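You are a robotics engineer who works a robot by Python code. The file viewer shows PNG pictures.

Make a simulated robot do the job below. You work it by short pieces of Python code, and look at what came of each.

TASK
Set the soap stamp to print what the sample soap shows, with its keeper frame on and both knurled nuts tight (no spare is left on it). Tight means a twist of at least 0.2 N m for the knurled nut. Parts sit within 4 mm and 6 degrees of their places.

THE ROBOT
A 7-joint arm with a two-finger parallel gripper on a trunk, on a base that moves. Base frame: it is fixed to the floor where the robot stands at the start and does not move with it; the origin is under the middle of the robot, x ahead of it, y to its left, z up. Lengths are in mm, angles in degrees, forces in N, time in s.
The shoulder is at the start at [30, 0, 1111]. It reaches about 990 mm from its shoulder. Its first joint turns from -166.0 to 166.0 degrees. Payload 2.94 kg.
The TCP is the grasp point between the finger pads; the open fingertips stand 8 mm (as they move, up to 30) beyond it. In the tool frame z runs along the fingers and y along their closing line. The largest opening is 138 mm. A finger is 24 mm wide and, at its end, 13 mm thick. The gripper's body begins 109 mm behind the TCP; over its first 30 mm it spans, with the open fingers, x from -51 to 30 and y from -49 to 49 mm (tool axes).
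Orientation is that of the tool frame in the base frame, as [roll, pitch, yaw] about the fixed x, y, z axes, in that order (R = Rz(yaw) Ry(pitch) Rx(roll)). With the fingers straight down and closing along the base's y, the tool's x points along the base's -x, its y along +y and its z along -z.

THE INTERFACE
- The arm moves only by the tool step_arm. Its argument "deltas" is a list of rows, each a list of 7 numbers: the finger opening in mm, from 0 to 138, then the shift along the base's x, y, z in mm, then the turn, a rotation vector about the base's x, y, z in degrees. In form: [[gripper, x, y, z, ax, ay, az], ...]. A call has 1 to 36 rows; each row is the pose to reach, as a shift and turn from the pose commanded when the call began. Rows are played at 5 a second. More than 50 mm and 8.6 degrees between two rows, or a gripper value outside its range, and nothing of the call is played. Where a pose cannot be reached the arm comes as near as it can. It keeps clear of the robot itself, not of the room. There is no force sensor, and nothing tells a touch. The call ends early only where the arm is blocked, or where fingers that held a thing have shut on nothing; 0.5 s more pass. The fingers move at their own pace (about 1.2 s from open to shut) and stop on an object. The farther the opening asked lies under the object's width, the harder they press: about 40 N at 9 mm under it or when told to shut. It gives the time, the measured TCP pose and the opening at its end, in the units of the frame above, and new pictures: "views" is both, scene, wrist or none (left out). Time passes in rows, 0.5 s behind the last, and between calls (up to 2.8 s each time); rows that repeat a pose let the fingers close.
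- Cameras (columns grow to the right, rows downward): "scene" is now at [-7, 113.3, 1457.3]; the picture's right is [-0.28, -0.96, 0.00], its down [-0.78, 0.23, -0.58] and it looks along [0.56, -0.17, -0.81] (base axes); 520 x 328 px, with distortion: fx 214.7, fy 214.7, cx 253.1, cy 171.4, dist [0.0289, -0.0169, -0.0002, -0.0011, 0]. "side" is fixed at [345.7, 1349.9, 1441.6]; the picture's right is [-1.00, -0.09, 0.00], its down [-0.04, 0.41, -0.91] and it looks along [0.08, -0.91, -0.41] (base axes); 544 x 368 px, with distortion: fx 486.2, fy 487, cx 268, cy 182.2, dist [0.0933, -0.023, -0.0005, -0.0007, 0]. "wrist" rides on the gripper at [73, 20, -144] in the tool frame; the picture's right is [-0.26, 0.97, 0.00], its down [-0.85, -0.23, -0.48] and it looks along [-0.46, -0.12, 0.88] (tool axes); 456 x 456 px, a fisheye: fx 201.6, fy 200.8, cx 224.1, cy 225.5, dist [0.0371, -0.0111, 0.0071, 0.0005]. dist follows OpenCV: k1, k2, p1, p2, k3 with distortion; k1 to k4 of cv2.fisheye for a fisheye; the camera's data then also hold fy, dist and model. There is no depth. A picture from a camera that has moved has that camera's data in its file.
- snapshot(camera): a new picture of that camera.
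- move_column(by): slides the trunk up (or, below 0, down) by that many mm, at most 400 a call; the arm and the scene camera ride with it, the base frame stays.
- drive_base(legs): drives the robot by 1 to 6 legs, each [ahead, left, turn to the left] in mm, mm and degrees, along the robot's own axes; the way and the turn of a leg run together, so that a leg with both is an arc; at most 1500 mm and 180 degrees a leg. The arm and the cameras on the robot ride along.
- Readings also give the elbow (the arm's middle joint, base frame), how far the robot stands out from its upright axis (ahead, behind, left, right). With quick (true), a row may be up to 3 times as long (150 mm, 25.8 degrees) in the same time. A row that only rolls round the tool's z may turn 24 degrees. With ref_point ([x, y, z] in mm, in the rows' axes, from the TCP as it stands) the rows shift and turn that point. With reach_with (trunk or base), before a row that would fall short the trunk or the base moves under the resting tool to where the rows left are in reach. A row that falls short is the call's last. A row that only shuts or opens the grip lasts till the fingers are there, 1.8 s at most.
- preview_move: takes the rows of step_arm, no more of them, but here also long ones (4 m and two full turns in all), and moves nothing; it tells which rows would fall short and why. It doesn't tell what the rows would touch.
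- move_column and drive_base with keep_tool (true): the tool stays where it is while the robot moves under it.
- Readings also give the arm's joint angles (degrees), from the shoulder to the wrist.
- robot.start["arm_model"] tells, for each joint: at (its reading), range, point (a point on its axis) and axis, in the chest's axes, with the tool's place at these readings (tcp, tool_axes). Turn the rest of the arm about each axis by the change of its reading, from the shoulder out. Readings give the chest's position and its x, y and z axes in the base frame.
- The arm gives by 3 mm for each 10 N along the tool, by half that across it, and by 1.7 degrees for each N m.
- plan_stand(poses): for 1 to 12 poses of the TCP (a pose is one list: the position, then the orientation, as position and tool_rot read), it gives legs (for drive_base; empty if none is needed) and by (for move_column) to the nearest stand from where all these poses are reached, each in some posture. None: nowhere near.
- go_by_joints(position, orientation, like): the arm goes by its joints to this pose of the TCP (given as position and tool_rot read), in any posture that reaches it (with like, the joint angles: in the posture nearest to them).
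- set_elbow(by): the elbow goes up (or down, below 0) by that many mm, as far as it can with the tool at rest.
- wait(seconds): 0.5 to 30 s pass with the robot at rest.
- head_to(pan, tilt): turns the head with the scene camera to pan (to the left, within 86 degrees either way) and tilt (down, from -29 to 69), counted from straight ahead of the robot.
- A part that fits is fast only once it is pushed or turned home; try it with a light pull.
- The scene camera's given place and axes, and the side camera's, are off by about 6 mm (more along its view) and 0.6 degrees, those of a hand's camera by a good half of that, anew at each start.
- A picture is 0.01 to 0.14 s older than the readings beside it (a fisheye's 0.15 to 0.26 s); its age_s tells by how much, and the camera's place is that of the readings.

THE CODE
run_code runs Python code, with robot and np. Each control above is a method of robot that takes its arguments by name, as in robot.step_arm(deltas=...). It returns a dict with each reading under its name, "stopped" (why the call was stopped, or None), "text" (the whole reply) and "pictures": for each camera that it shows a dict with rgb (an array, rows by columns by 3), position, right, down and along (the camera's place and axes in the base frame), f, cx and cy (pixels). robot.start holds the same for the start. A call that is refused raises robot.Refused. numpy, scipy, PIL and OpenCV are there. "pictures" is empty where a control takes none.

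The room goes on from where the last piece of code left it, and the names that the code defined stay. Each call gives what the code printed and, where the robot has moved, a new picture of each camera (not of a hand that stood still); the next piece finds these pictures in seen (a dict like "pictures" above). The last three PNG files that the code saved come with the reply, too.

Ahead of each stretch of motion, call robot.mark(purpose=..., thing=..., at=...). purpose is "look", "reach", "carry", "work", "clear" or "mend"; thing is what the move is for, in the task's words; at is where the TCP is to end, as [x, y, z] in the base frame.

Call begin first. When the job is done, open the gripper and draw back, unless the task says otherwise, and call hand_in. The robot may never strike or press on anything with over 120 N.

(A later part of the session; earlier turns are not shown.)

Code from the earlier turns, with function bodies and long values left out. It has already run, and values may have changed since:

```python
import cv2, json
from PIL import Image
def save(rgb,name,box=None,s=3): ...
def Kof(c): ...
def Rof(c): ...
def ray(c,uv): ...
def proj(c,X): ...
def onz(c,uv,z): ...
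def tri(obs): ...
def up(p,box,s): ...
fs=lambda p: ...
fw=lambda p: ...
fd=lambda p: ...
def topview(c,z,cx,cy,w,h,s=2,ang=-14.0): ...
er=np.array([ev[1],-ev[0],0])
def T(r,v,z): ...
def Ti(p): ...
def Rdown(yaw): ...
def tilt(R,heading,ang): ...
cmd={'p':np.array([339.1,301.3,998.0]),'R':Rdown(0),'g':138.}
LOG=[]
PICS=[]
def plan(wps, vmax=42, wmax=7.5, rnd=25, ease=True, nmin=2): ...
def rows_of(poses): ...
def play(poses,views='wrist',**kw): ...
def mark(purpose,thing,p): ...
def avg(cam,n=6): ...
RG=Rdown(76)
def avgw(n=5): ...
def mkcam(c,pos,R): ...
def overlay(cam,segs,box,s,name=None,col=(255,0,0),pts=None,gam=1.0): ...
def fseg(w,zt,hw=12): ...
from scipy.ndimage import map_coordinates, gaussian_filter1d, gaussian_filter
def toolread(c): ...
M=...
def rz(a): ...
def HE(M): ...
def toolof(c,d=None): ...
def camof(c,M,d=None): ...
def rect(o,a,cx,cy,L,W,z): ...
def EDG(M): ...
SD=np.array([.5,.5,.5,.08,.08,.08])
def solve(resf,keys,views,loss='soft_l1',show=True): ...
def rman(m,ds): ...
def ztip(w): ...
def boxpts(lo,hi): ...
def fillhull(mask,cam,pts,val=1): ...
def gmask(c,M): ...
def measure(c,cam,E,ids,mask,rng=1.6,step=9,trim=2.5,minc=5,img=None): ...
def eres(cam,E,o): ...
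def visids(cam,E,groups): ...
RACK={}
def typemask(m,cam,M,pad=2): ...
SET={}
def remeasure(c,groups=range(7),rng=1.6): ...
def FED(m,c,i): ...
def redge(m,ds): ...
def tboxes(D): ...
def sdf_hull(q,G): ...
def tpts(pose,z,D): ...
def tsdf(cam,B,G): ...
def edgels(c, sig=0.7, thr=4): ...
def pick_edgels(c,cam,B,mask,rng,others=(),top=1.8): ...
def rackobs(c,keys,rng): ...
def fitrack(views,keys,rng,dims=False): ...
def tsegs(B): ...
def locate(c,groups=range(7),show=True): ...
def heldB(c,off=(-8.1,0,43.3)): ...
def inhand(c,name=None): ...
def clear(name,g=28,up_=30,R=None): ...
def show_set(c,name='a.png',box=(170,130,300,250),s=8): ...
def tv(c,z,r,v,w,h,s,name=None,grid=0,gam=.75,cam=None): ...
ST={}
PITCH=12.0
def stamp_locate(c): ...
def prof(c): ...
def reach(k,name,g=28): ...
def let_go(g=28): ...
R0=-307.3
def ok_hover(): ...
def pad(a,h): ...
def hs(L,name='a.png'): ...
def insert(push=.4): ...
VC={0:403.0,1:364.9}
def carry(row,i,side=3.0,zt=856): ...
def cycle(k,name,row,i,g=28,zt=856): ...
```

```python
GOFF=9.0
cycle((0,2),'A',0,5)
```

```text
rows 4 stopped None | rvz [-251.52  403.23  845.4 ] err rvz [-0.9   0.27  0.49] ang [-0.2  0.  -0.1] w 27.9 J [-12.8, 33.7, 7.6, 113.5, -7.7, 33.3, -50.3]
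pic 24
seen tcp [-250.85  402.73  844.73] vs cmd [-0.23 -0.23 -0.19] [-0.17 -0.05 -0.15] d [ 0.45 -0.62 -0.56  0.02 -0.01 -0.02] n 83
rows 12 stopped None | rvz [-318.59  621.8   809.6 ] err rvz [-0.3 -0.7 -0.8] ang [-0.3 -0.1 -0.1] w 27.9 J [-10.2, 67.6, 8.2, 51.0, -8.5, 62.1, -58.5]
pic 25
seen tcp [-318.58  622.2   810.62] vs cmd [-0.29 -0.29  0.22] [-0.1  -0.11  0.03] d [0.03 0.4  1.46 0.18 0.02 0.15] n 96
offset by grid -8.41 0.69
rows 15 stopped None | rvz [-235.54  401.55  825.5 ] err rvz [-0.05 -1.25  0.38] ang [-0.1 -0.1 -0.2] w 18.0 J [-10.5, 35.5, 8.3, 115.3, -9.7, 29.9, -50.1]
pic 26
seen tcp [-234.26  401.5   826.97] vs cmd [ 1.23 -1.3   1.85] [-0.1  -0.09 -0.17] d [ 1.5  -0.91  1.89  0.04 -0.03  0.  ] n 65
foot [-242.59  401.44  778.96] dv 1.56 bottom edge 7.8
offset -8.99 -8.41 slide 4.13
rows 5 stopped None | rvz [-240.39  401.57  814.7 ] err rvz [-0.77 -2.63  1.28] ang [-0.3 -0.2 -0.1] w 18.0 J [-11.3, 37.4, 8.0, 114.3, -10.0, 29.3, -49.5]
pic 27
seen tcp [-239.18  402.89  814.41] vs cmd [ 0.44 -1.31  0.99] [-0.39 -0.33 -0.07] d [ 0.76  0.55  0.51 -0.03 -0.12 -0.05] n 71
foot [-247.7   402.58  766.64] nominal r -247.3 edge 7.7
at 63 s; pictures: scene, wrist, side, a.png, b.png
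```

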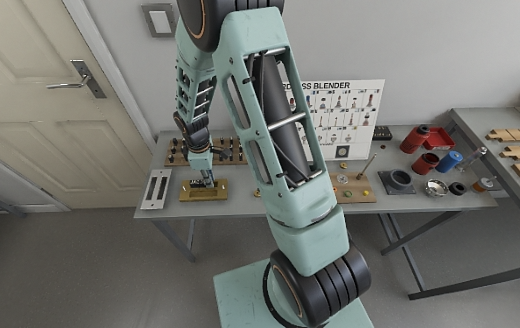

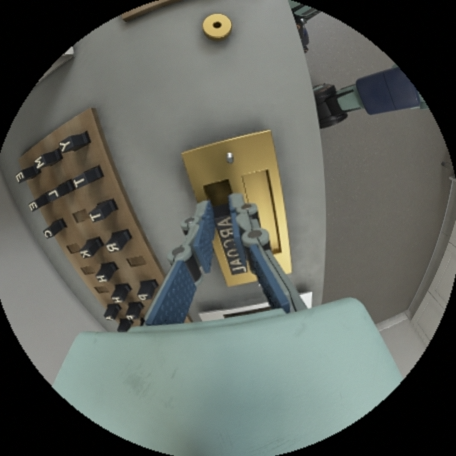

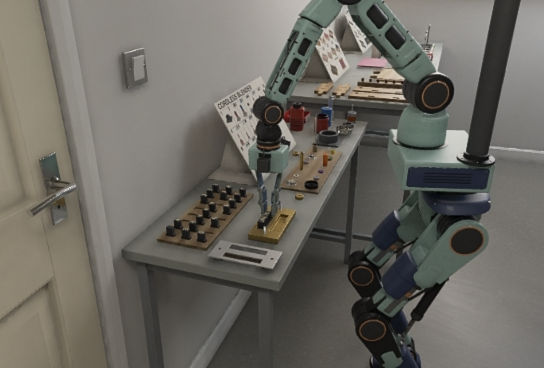

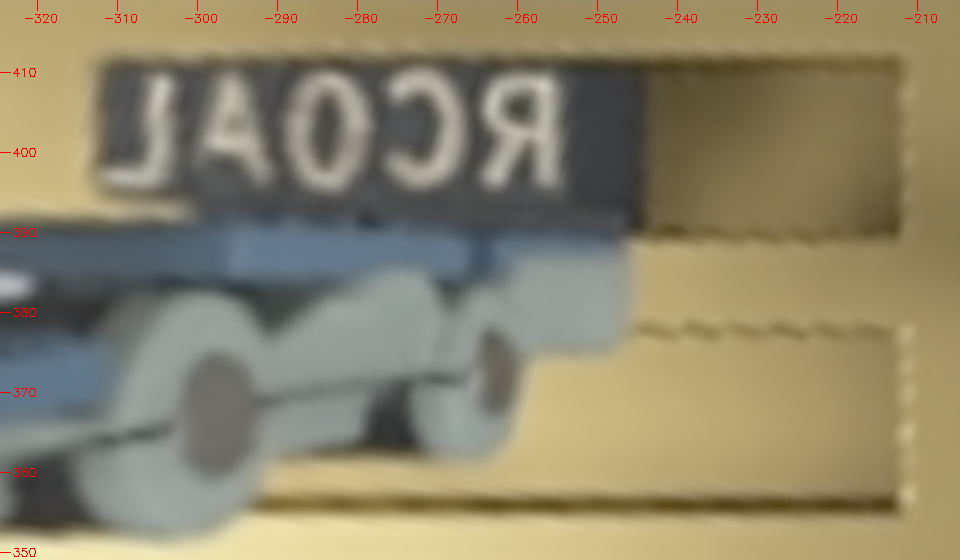

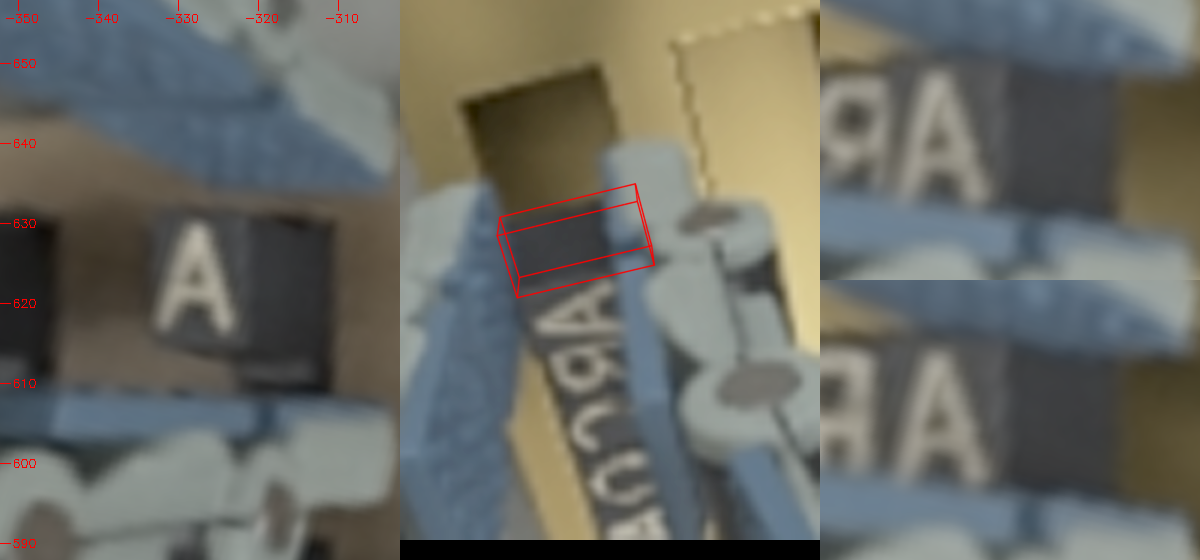

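```python
R0=-307.6
cycle((1,3),'H',0,6)
```

```text
rows 4 stopped None | rvz [-241.38  403.08  842.8 ] err rvz [-1.76 -1.13 -0.62] ang [ 0.3 -0.2  0. ] w 27.9 J [-10.9, 33.4, 8.7, 114.6, -9.5, 32.6, -49.7]
pic 28
seen tcp [-241.02  404.2   843.33] vs cmd [-1.4  -0.01 -0.09] [ 0.24 -0.24 -0.05] d [-0.06  0.76  0.31  0.02  0.02 -0.02] n 68
rows 10 stopped None | rvz [-278.84  576.05  811.7 ] err rvz [-0.09 -0.05  1.3 ] ang [ 0.1  0.2 -0. ] w 27.9 J [-7.9, 56.8, 7.6, 73.2, -8.1, 50.5, -58.7]
pic 29
seen tcp [-278.77  575.87  810.65] vs cmd [-0.02 -0.23  0.25] [0.23 0.21 0.02] d [ 0.8  -0.72 -1.33  0.22  0.    0.08] n 149
offset by grid -8.68 0.63
rows 13 stopped None | rvz [-223.19  403.28  824.8 ] err rvz [ 0.33  0.48 -0.35] ang [-0.1 -0.2 -0. ] w 17.8 J [-9.5, 35.1, 7.9, 116.1, -9.2, 29.7, -52.0]
pic 30
seen tcp [-223.15  403.23  826.49] vs cmd [0.37 0.43 1.33] [-0.21 -0.3  -0.04] d [ 0.44 -0.49  1.16 -0.01 -0.07 -0.05] n 59
foot [-231.57  403.06  778.44] dv -0.06 bottom edge 7.3
offset -9.59 -8.68 slide 3.4
rows 5 stopped None | rvz [-227.63  403.72  814.  ] err rvz [-0.71  0.98  0.55] ang [-0.2 -0.2 -0. ] w 17.8 J [-10.1, 36.7, 7.6, 115.6, -9.5, 28.6, -51.4]
pic 31
seen tcp [-227.23  403.33  815.05] vs cmd [-0.31  0.59  1.59] [-0.24 -0.26  0.  ] d [ 0.28 -0.61  0.62  0.03 -0.06  0.  ] n 63
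foot [-236.29  403.13  767.25] nominal r -235.60000000000002 edge 5.6
at 72 s; pictures: scene, wrist, side, a.png, b.png
```

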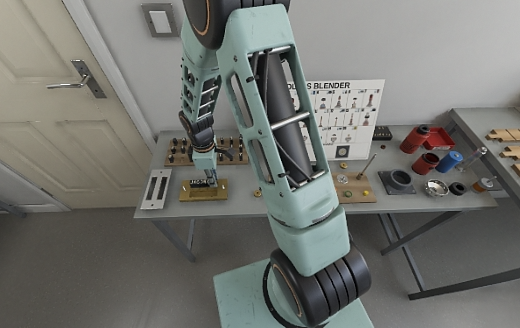

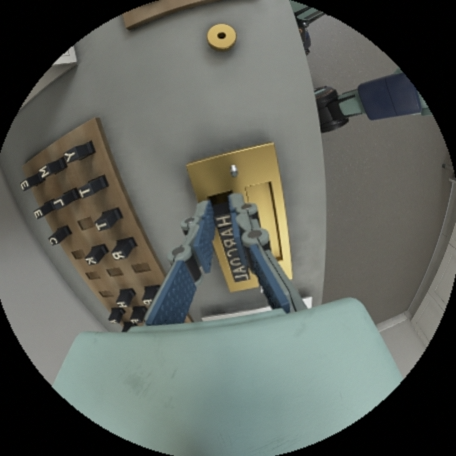

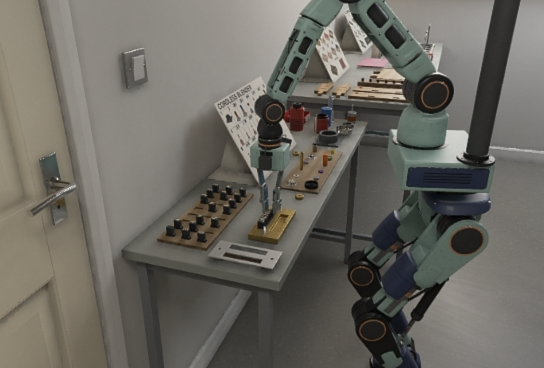

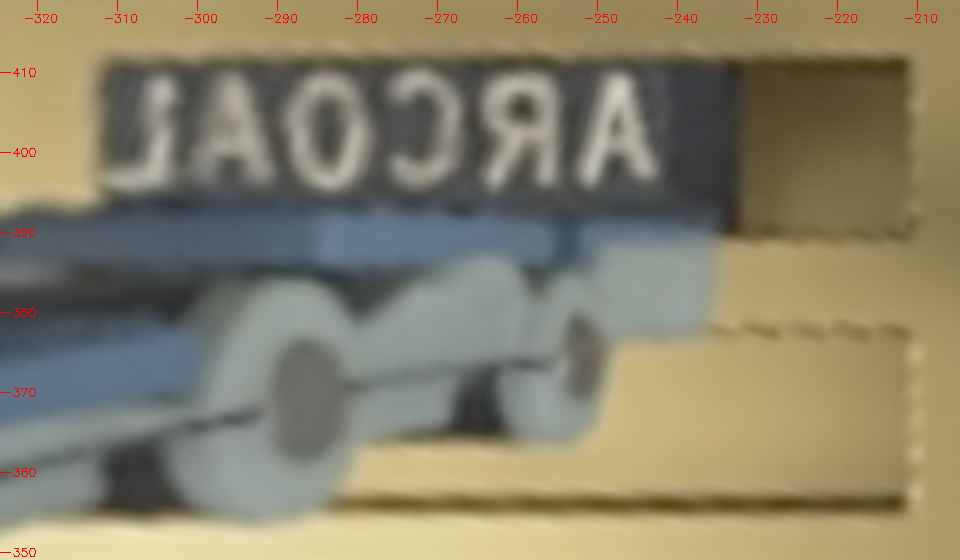

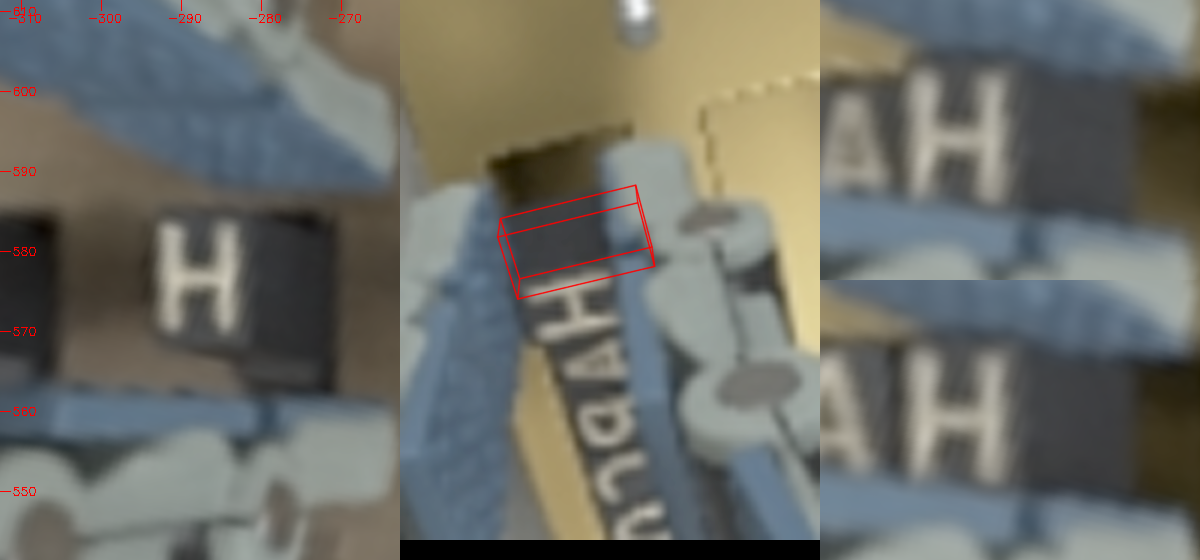

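```python
def prof(c):
    cam=mkcam(c,*HE(M)); xs=np.arange(-22,16,.1); X,Y=np.meshgrid(xs,np.arange(-5.5,4,.25))
    q=proj(cam,np.stack([X,Y,np.full_like(X,19)],-1)).astype(np.float32)
    a=cv2.remap(c['flt'],q[...,0],q[...,1],cv2.INTER_CUBIC).mean(0); g=np.linalg.norm(gaussian_filter1d(a,4,axis=0,order=1),axis=1)
    k=(xs>5.5)&(xs<12); return xs[k][np.argmax(g[k])]
def letter_x(c,x0=-8.5):
    cam=mkcam(c,*HE(M)); xs=np.arange(x0-7,x0+7.5,.1); X,Y=np.meshgrid(xs,np.arange(-7,5.2,.25))
    q=proj(cam,np.stack([X,Y,np.full_like(X,19)],-1)).astype(np.float32)
    a=cv2.remap(c['flt'][...,0],q[...,0],q[...,1],cv2.INTER_CUBIC).max(0); k=np.where(a>(a.max()+40)/2)[0]
    return round(xs[k[-1]],2)
for i in(5,10,14,18,22,26,30,31): print(i,round(prof(PICS[i]),2),letter_x(PICS[i]))
q=Ti(cmd['p']); mark('work','letter type H',T(q[0]-1.6,q[1],q[2]))
play([(T(q[0]-.5,q[1],q[2]+1.6),RG,12),(T(q[0]-1.7,q[1],q[2]+1.6),RG,12),(T(q[0]-1.7,q[1],q[2]+.3),RG,12)])
c=avgw(6); c['held']=1; locate(c); print(prof(c),letter_x(c))
hs([np.vstack([inhand(PICS[-2]),inhand(c)])])
```

```text
5 8.8 -4.4
10 9.9 -3.2
14 8.1 -4.8
18 8.3 -4.5
22 8.1 -5.0
26 7.8 -5.6
30 9.5 -3.7
31 9.3 -3.8
rows 3 stopped None | rvz [-228.12  404.43  815.2 ] err rvz [0.51 1.68 1.45] ang [-0.1 -0.2 -0. ] w 17.8 J [-10.4, 36.7, 7.5, 115.4, -9.5, 28.8, -51.1]
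pic 32
seen tcp [-228.6   403.36  815.68] vs cmd [0.02 0.62 1.93] [-0.28 -0.29 -0.02] d [-0.11 -0.43  0.2  -0.04 -0.09 -0.01] n 65
9.300000000000445 -3.8
at 73 s; pictures: scene, wrist, side, a.png
```

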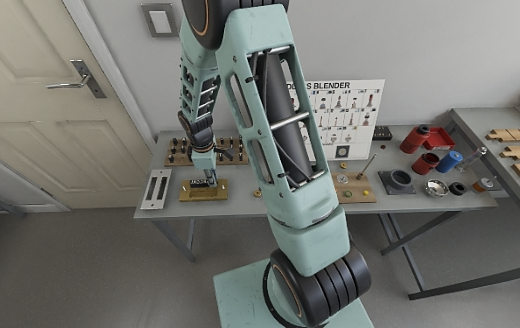

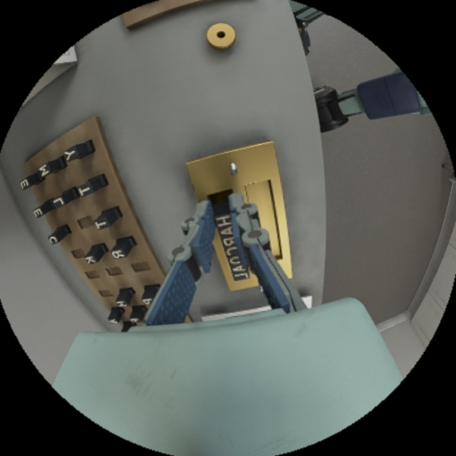

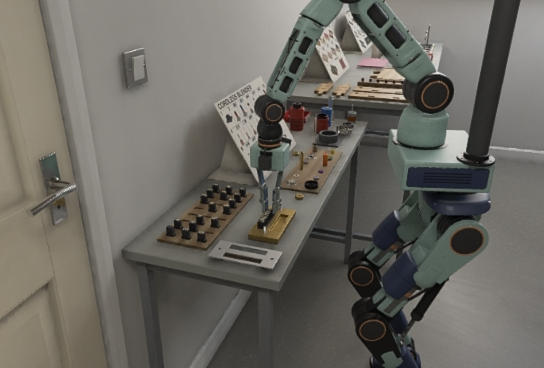

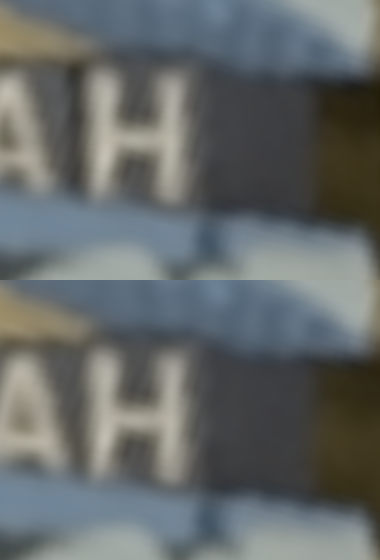

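```python
SET[0,6][0]=-235.6
a=let_go(); crel=PICS[-1]; GOFF=8.4; b=reach((0,5),'C'); hs([a,b])
tv(crel,M['sz'],-215,390,80,70,12,'b.png',5)
ims=[]
for i in(3,13,21,29):
    c=PICS[i]; cam=camof(c,M)
    for sr in(-334.7,-194.7):
        q=proj(cam,[sr,383.8,785]).astype(int)
        if q.min()>18: ims.append(overlay(cam,[((sr,383.8,M['sz']),(sr,383.8,795))],(q[0]-18,q[1]-18,q[0]+18,q[1]+18),6))
hs(ims,'c.png')
```

```text
rows 4 stopped None | rvz [-228.14  402.46  845.  ] err rvz [ 0.48 -0.28  1.25] ang [-0.1 -0.2 -0. ] w 28.2 J [-9.5, 32.7, 8.6, 115.8, -8.8, 32.4, -51.8]
pic 33
seen tcp [-228.96  402.93  843.35] vs cmd [-0.34  0.18 -0.4 ] [-0.26 -0.2   0.04] d [-0.01  0.1  -2.03 -0.04  0.01  0.04] n 63
rows 11 stopped None | rvz [-199.87  622.23  810.7 ] err rvz [-0.97  0.93  0.3 ] ang [-0.2 -0.2 -0. ] w 28.2 J [0.9, 59.2, 8.9, 68.5, -9.7, 53.4, -66.4]
pic 34
seen tcp [-199.87  621.49  810.72] vs cmd [-0.97  0.18  0.32] [-0.17 -0.24  0.08] d [-0.16 -0.91  0.16  0.12 -0.02  0.09] n 108
offset by grid -7.13 0.22
at 77 s; pictures: scene, wrist, side, a.png, b.png, c.png
```

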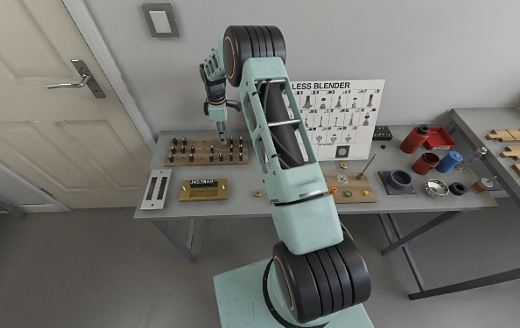

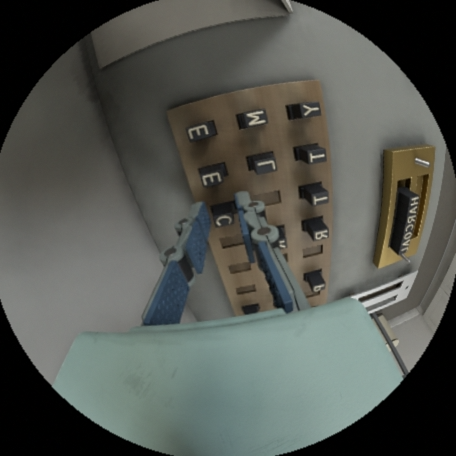

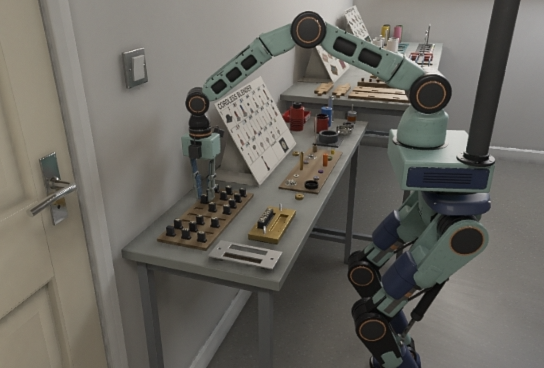

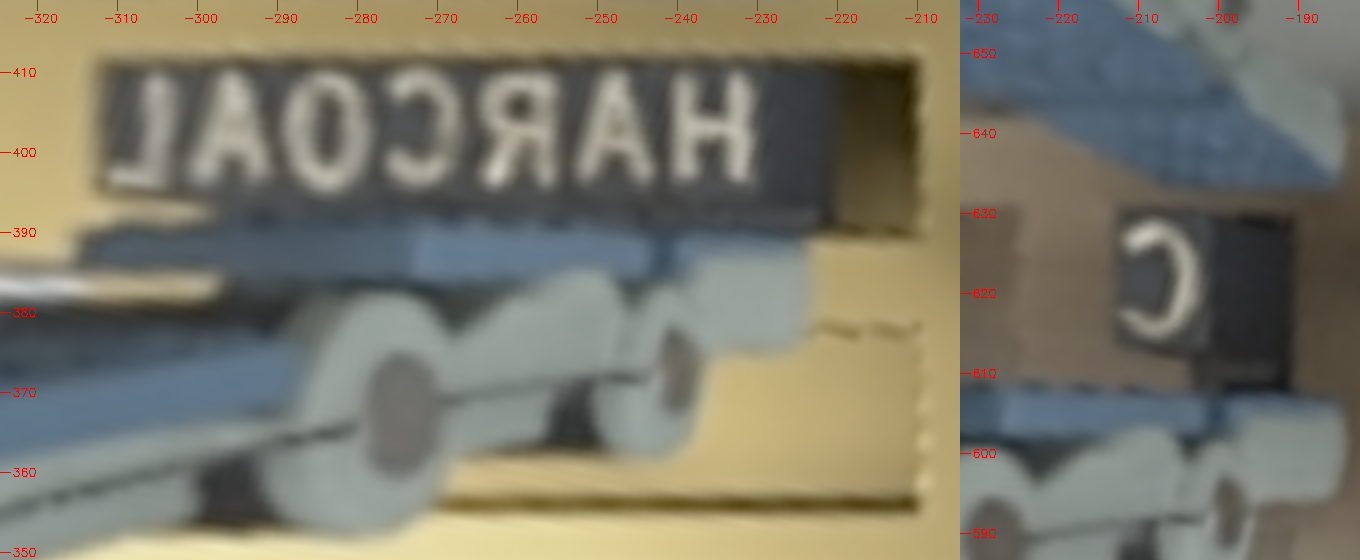

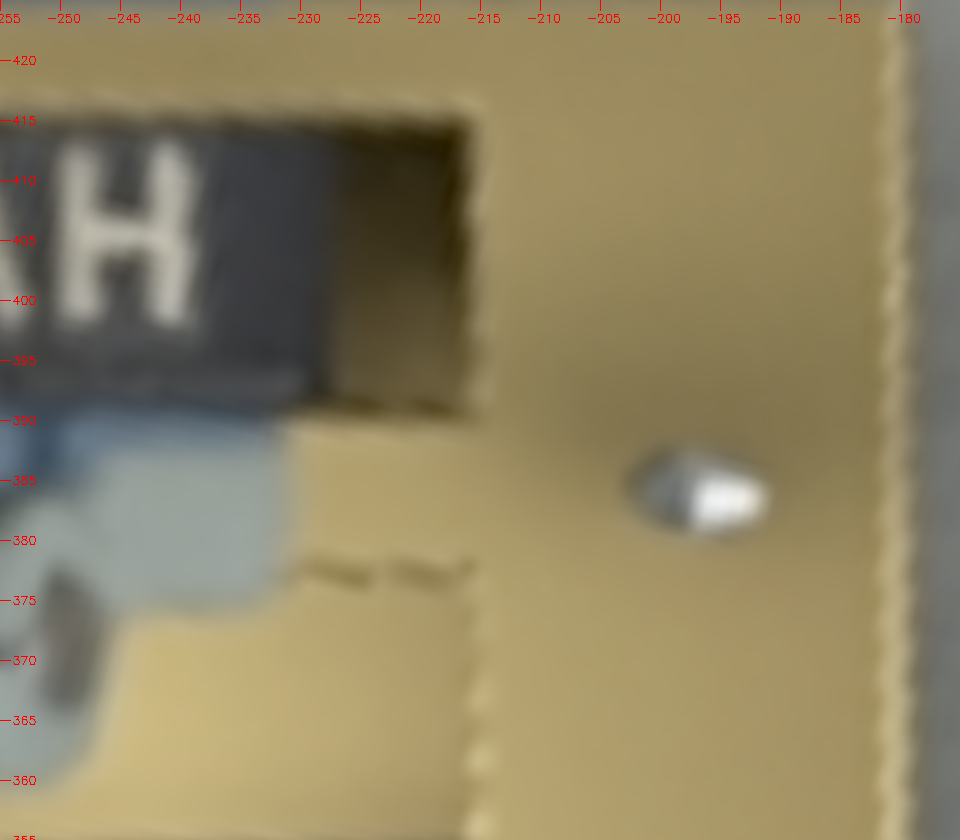

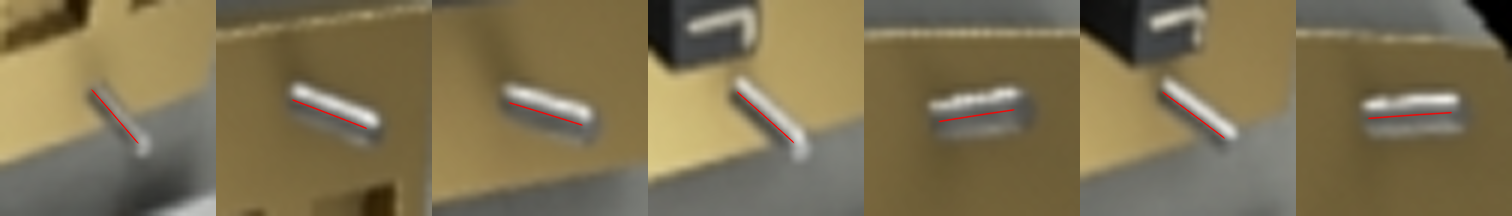

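```python
L=[carry(0,7,side=2.4)]; c=PICS[-1]; print(letter_x(c)); L.append(inhand(c)); L.append(tv(c,M['sz'],-215,395,60,50,10,None,5)); hs(L)
```

```text
rows 14 stopped None | rvz [-214.07  403.5   825.  ] err rvz [-0.4   0.7  -0.22] ang [-0.  -0.2 -0. ] w 18.0 J [-8.5, 34.4, 7.8, 117.3, -9.4, 29.0, -52.9]
pic 35
seen tcp [-213.72  402.63  827.25] vs cmd [-0.05 -0.17  2.03] [-0.08 -0.26  0.02] d [ 0.63 -1.11  0.99 -0.01 -0.06  0.03] n 70
foot [-220.63  402.55  779.22] dv 0.45 bottom edge 10.7
-4.2
at 80 s; pictures: scene, wrist, side, a.png
```

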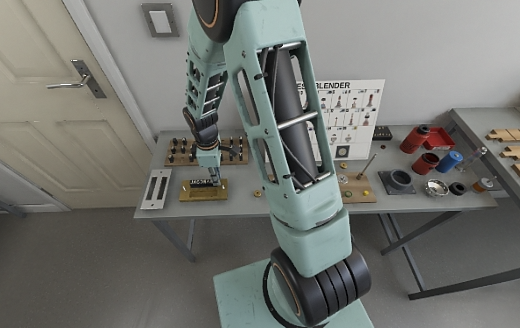

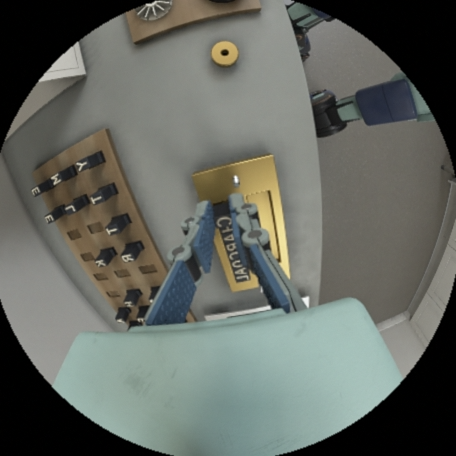

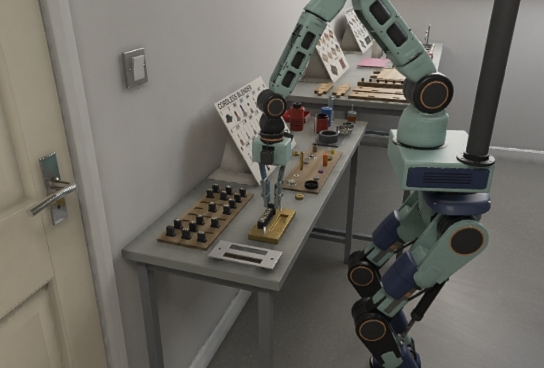

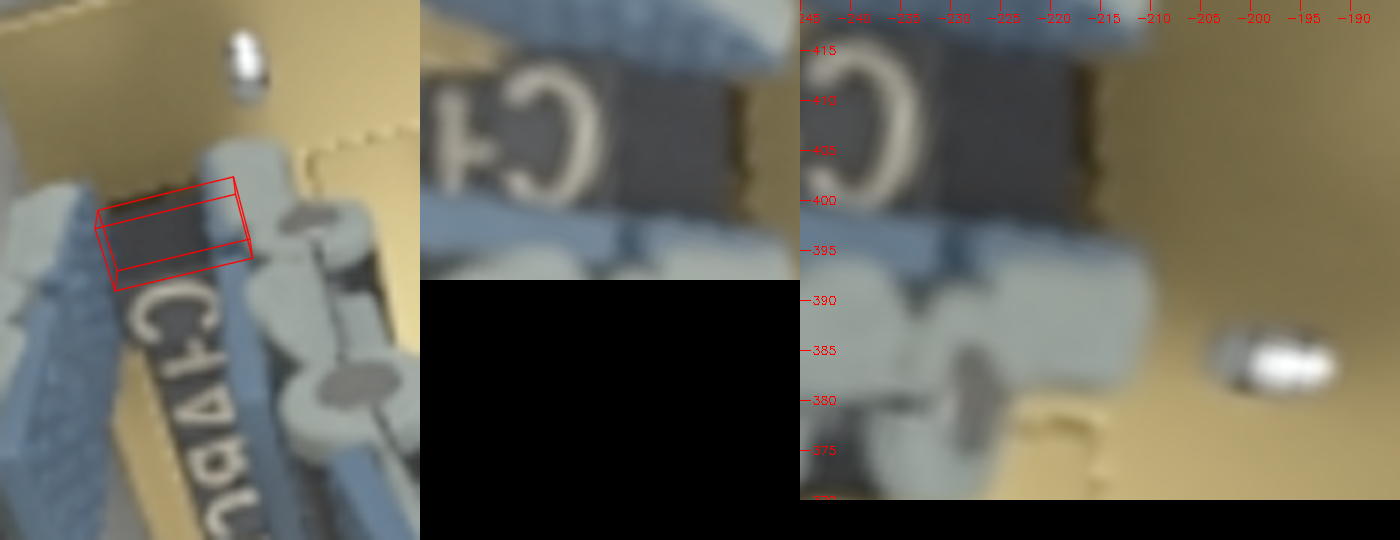

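```python
def insert_last(off,rc=-222.9):
    q=Ti(cmd['p']); p,Rr=ST['hov']; ft=p+Rr.apply([off,0,48]); rf=q[0]+rc-ft[0]; v=q[1]+.8*ST['dv']; z=ST['seat']; R=cmd['R']
    play([(T(rf,v,q[2]-.3),R,12),(T(rf,v,z+8.3),R,12),(T(rf,v,z+5.5),R,12),(T(rf,v,z+2),R,12),(T(rf,v,z-.7),R,12)])
    c=avgw(5); c['held']=1; p,Rr=locate(c); ft=p+Rr.apply([off,0,48+ST['zg']-810.9])
    print('foot',ft,'letter',letter_x(PICS[-2]),letter_x(c)); SET[ST['row'],ST['i']]=np.array([ft[0],ft[1],0]); ST['ft']=ft
    return np.vstack([inhand(PICS[-2]),inhand(c)])
hs([insert_last(-7.6)])
```

```text
rows 5 stopped None | rvz [-216.35  402.72  813.9 ] err rvz [-0.88 -0.44  0.18] ang [-0.  -0.2 -0. ] w 18.0 J [-8.9, 36.1, 7.5, 117.0, -9.7, 27.7, -52.4]
pic 36
seen tcp [-216.18  402.    815.11] vs cmd [-0.71 -1.16  1.39] [-0.12 -0.32 -0.34] d [ 0.01 -0.42  0.84  0.   -0.14 -0.39] n 47
foot [-223.51  401.94  767.25] letter -4.2 -4.1
at 82 s; pictures: scene, wrist, side, a.png
```

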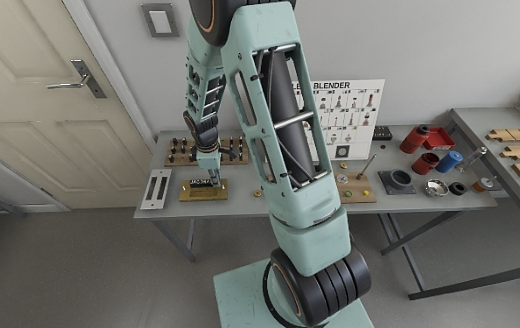

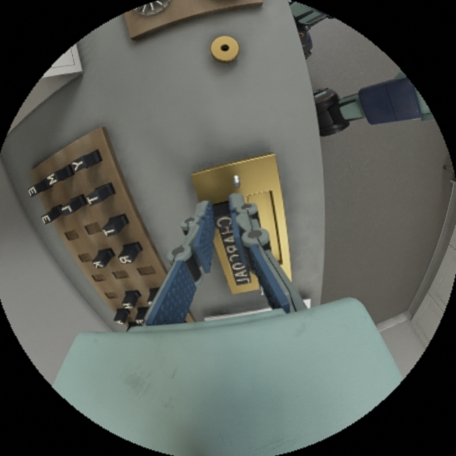

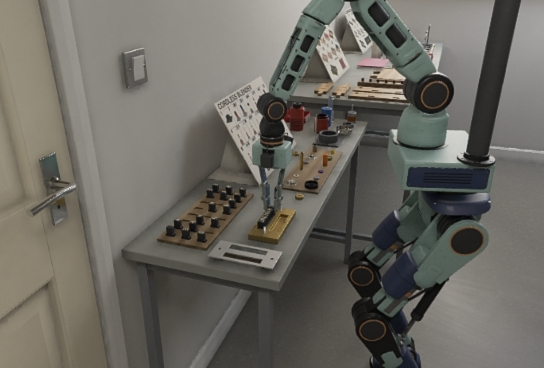

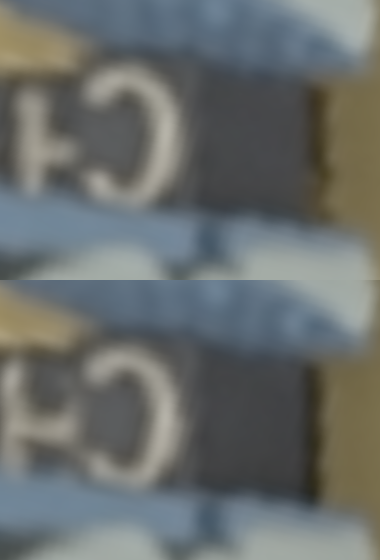

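```python
hs([overlay(camof(c,M),EDG(M)[[0,1,2,3,16,17,18,19]],(180,140,305,305),6,None,gam=.7,pts=c['eo'][:,2:4]) for c in PICS[-2:]])
D4=avg('side',6); overlay(D4,[],(225,185,305,255),12,'b.png',gam=.7);
w=avg('wrist',4); overlay(w,[],(195,180,275,295),10,'c.png',gam=.7);
```

```text
at 82 s; pictures: a.png, b.png, c.png
```

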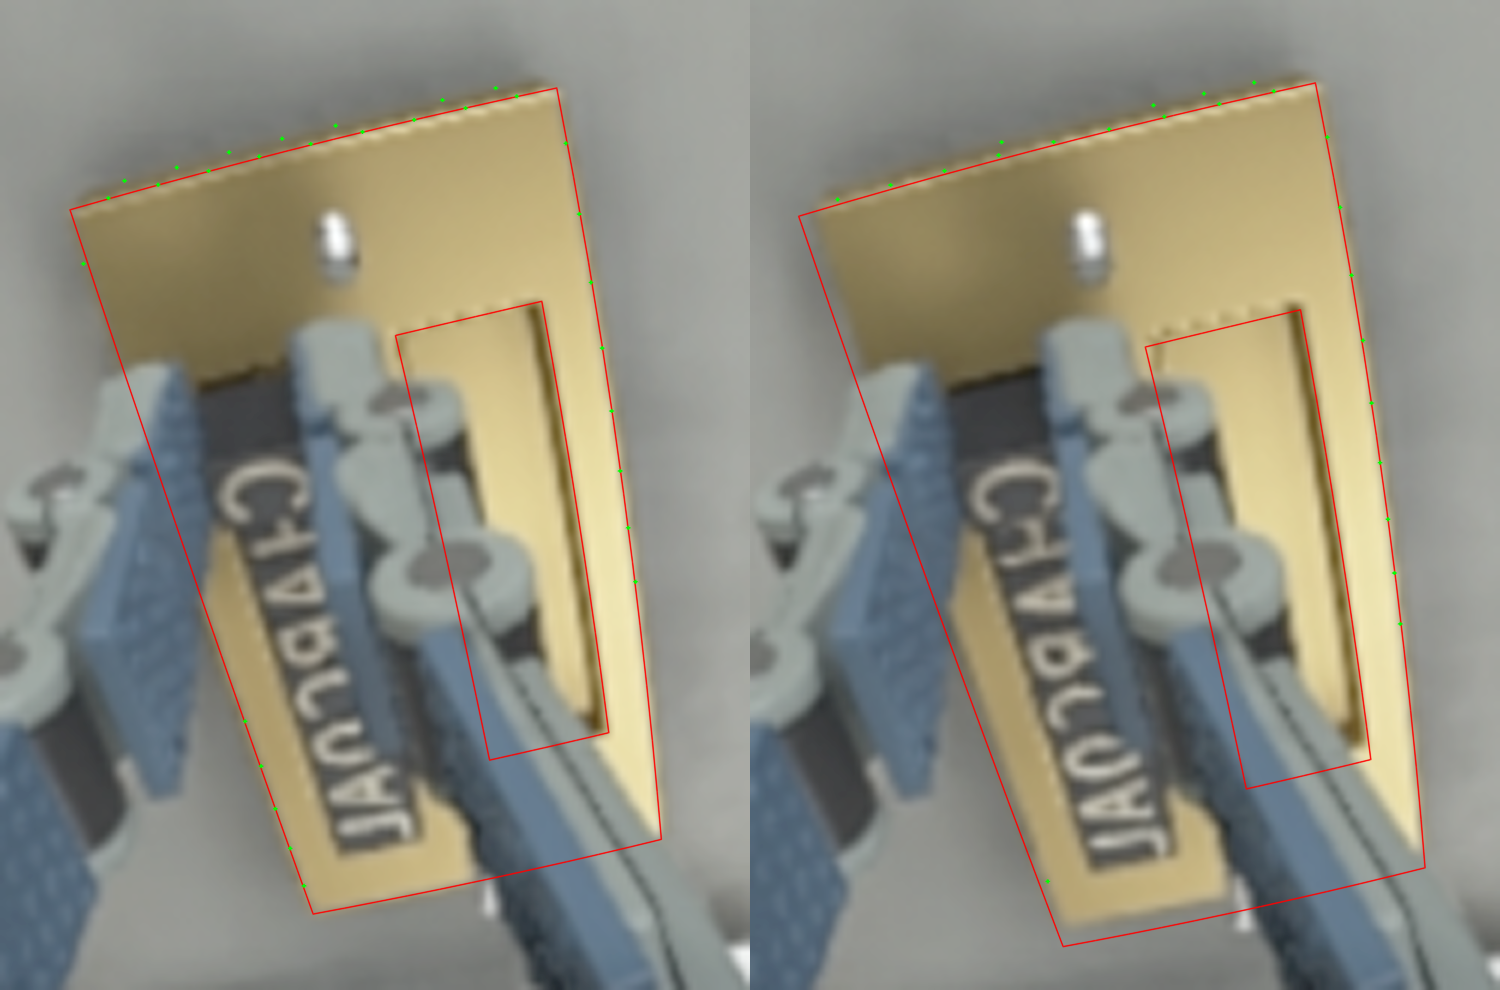

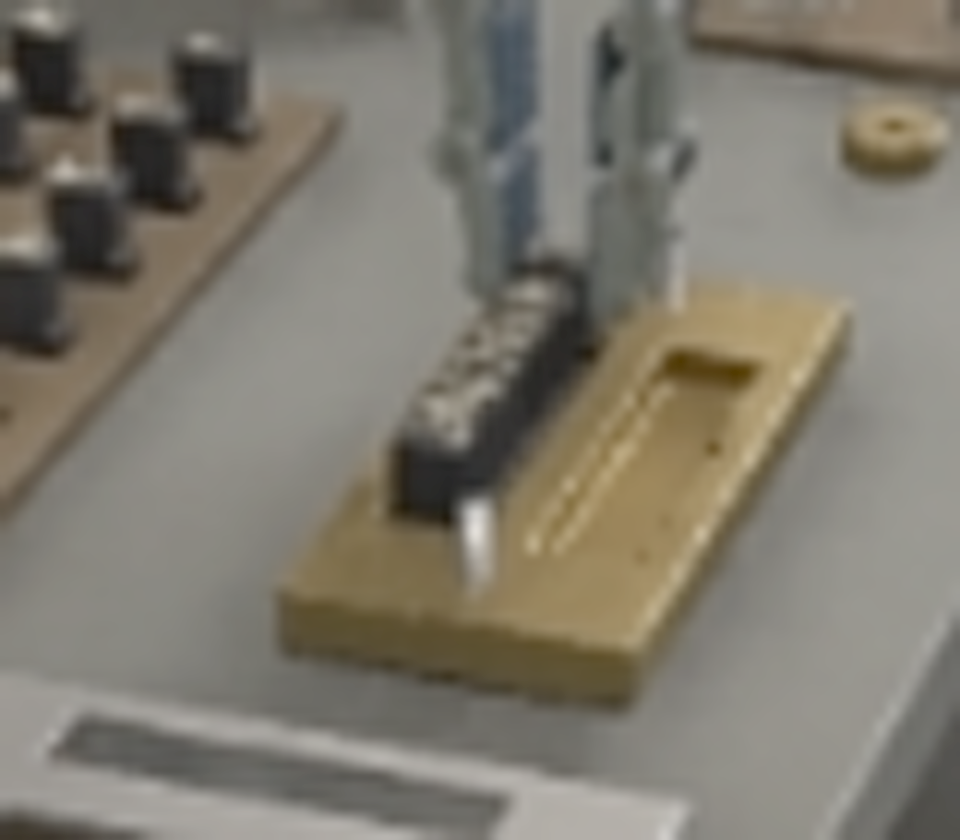

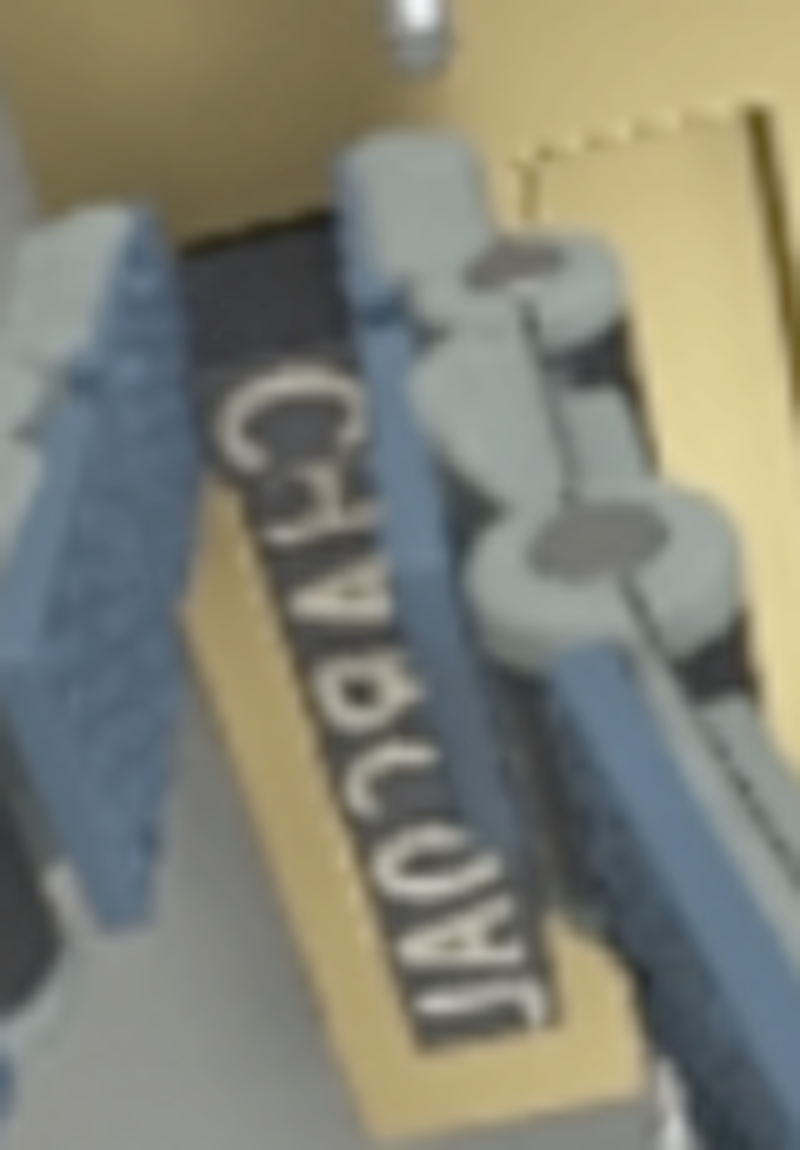

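```python
SD0=SD.copy()
def locate2(c,groups=range(7),zs=(0,3,6,9),show=True,sd=(.8,.8,3,.2,.2,.12)):
    global SD
    best=None; SD=np.array(sd,float)
    for z in zs:
        c['d']=np.array([0,0,z,0,0,0.])
        locate(c,groups,False); locate(c,groups,False)
        r=eres(camof(c,M),EDG(M),c['eo']); sc=np.exp(-r*r/4).sum()
        if best is None or sc>best[0]: best=(sc,c['d'].copy())
    c['d']=best[1]; out=locate(c,groups,show); SD=SD0.copy(); return out
for i in(5,6,7,10,11,14,15,18,19,22,23,26,27,30,31,32,35,36):
    p,R=locate2(PICS[i],zs=(0,3) if i<36 else (3,6,9),show=False); print(i,p,'foot v',round((p+R.apply([-8,0,48]))[1],2),'d',PICS[i]['d'],len(PICS[i]['eo']))
hs([overlay(camof(c,M),list(EDG(M)[[0,1,2,3,8,9,10,11,16,17,18,19]])+tsegs(heldB(c,(-7.6,0,48)))[:12],(180,140,305,305),6,None,gam=.7,pts=c['eo'][:,2:4]) for c in PICS[-2:]])
```

```text
5 [-295.65  402.09  825.84] foot v 401.92 d [-0.05 -0.49  2.06  0.03 -0.    0.03] 103
6 [-297.96  402.81  815.62] foot v 402.63 d [ 0.15  0.02  0.46  0.05 -0.04  0.04] 105
7 [-299.19  403.05  814.68] foot v 402.82 d [ 1.34  0.12  0.65  0.03 -0.08  0.02] 105
10 [-283.86  403.37  825.71] foot v 403.21 d [-0.2  -0.38 -0.09  0.02 -0.06  0.05] 105
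11 [-288.7   403.17  815.14] foot v 402.99 d [ 1.06  0.2   0.08  0.05 -0.09  0.03] 103
14 [-271.63  404.49  825.37] foot v 404.48 d [ 0.99  0.22  0.43  0.   -0.18 -0.02] 102
15 [-275.35  402.18  814.38] foot v 402.33 d [ 0.3   0.27 -0.74 -0.06 -0.2   0.03] 101
18 [-259.22  402.78  826.98] foot v 402.69 d [ 0.28  0.12 -0.62  0.05 -0.15 -0.02] 92
19 [-262.89  403.27  816.14] foot v 403.13 d [ 0.19  0.15  0.38 -0.03 -0.15 -0.04] 96
22 [-246.61  402.91  828.51] foot v 402.79 d [ 1.1   0.09  1.72  0.09 -0.11  0.01] 83
23 [-250.93  402.64  815.42] foot v 402.47 d [ 0.63 -0.5  -0.52 -0.06 -0.14 -0.03] 89
26 [-234.28  401.49  827.11] foot v 401.42 d [ 1.48 -0.91  2.02  0.02 -0.04 -0.  ] 66
27 [-239.34  402.92  814.46] foot v 402.58 d [ 0.6   0.58  0.56 -0.06 -0.2  -0.07] 71
30 [-223.23  403.26  826.62] foot v 403.05 d [ 0.36 -0.47  1.29 -0.06 -0.12 -0.06] 62
31 [-227.27  403.36  815.09] foot v 403.13 d [ 0.24 -0.59  0.66 -0.01 -0.1  -0.  ] 66
32 [-228.78  403.42  815.75] foot v 403.13 d [-0.29 -0.37  0.27 -0.1  -0.19 -0.03] 66
35 [-213.73  402.64  827.38] foot v 402.54 d [ 0.62 -1.09  1.12 -0.06 -0.09  0.04] 70
36 [-215.52  402.98  820.56] foot v 403.16 d [0.66 0.57 6.29 0.34 0.13 0.01] 74
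at 82 s; pictures: a.png
```

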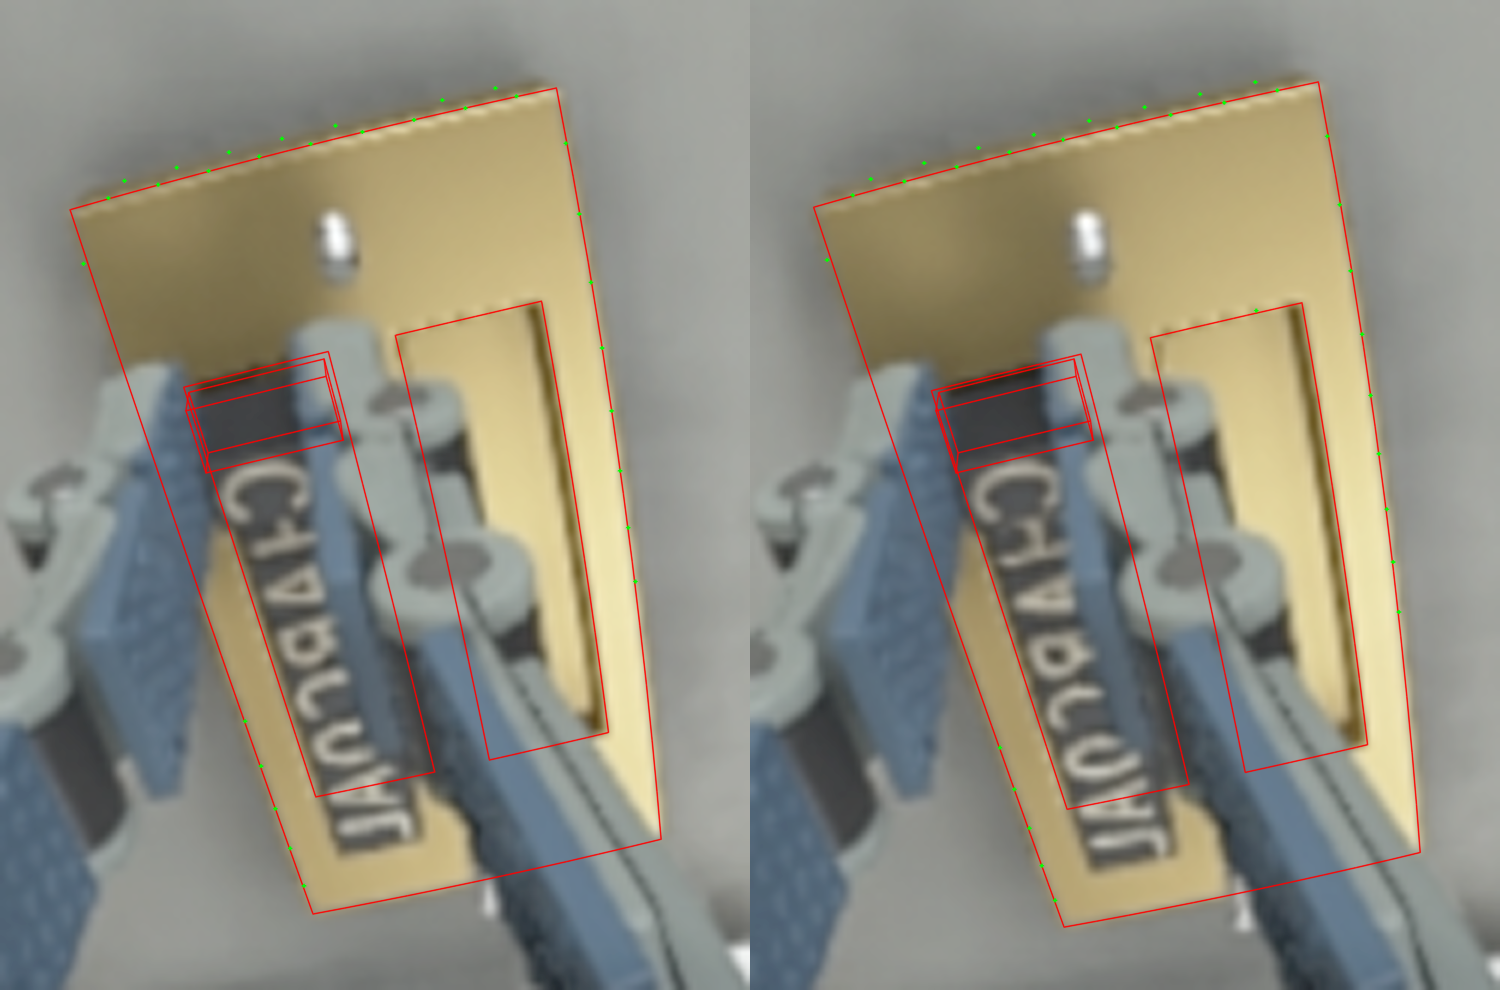

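```python
q=Ti(cmd['p']); mark('mend','letter type C',T(q[0]+.3,q[1]-.5,q[2]))
play([(T(q[0],q[1],q[2]+4.5),RG,12),(T(q[0]+.3,q[1]-.5,q[2]+5.2),RG,12)])
c=avgw(5); c['held']=1; p,R=locate2(c,zs=(0,2)); print('foot',p+R.apply([-7.6,0,48]),letter_x(c))
hs([np.vstack([inhand(PICS[-2]),inhand(c)])])
```

```text
rows 2 stopped None | rvz [-216.16  402.77  817.5 ] err rvz [-0.99  0.11 -1.42] ang [-0.  -0.2 -0. ] w 18.0 J [-8.9, 35.5, 7.6, 117.0, -9.6, 28.1, -52.5]
pic 37
seen tcp [-215.36  402.77  816.21] vs cmd [-0.19  0.11 -2.7 ] [-0.13 -0.24  0.03] d [ 1.07  0.19 -2.06 -0.08 -0.06 -0.02] n 78
foot [-222.75  402.65  768.18] -4.3
at 82 s; pictures: scene, wrist, side, a.png
```

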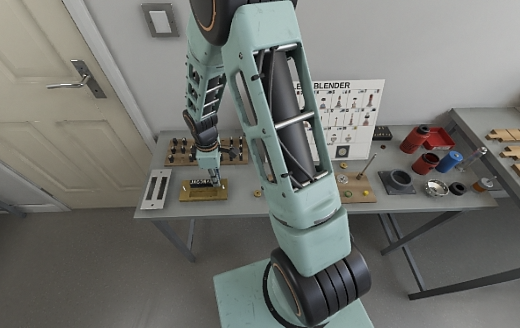

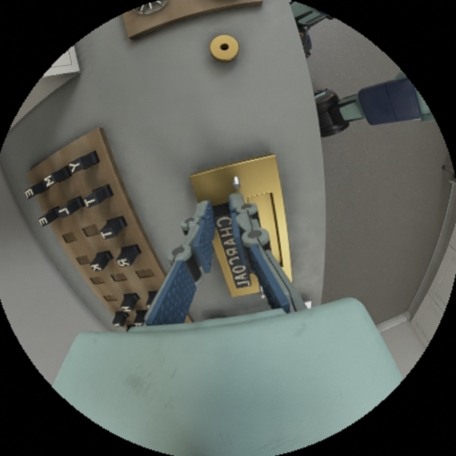

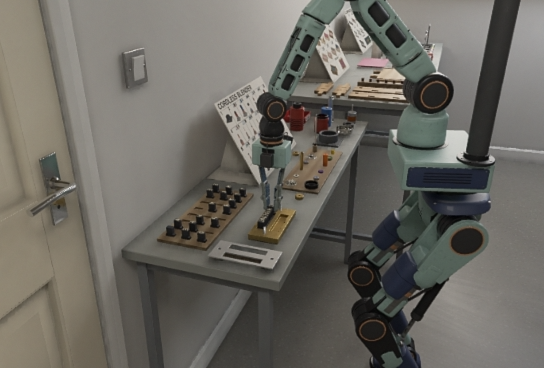

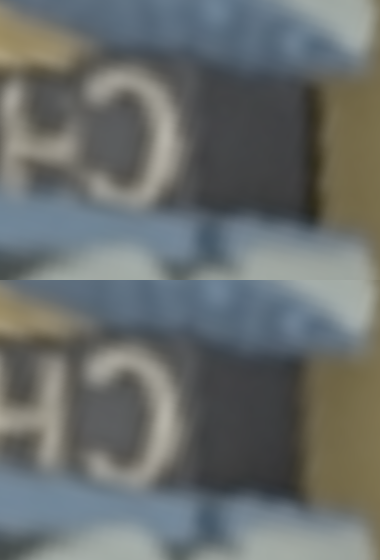

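```python
q=Ti(cmd['p']); mark('carry','letter type C',T(q[0],q[1],813.3))
play([(T(q[0],q[1],815),RG,12),(T(q[0],q[1],813.3),RG,12)])
c=avgw(5); c['held']=1; p,R=locate2(c,zs=(0,3)); ft=p+R.apply([-7.6,0,48]); print('foot',ft,letter_x(c)); SET[0,7]=np.r_[ft[:2],0]
hs([np.vstack([inhand(PICS[-2]),inhand(c)])])
print([round(x.get('age_s',0),2) for x in PICS])
```

```text
rows 2 stopped None | rvz [-215.75  401.95  813.9 ] err rvz [-0.58 -0.71  0.6 ] ang [-0.  -0.2 -0. ] w 18.0 J [-9.0, 36.1, 7.4, 117.0, -9.8, 27.6, -52.3]
pic 38
seen tcp [-215.01  402.87  814.23] vs cmd [0.16 0.21 0.93] [-0.11 -0.28  0.01] d [ 1.45  0.28 -0.08 -0.01 -0.1   0.  ] n 78
foot [-222.37  402.77  766.2 ] -4.2
[0.17, 0.17, 0.18, 0.18, 0.18, 0.17, 0.17, 0.19, 0.19, 0.19, 0.19, 0.19, 0.19, 0.19, 0.19, 0.19, 0.19, 0.19, 0.19, 0.19, 0.19, 0.19, 0.19, 0.19, 0.19, 0.19, 0.19, 0.19, 0.19, 0.18, 0.19, 0.18, 0.2, 0.18, 0.18, 0.18, 0.18, 0.18, 0.16]
at 83 s; pictures: scene, wrist, side, a.png
```

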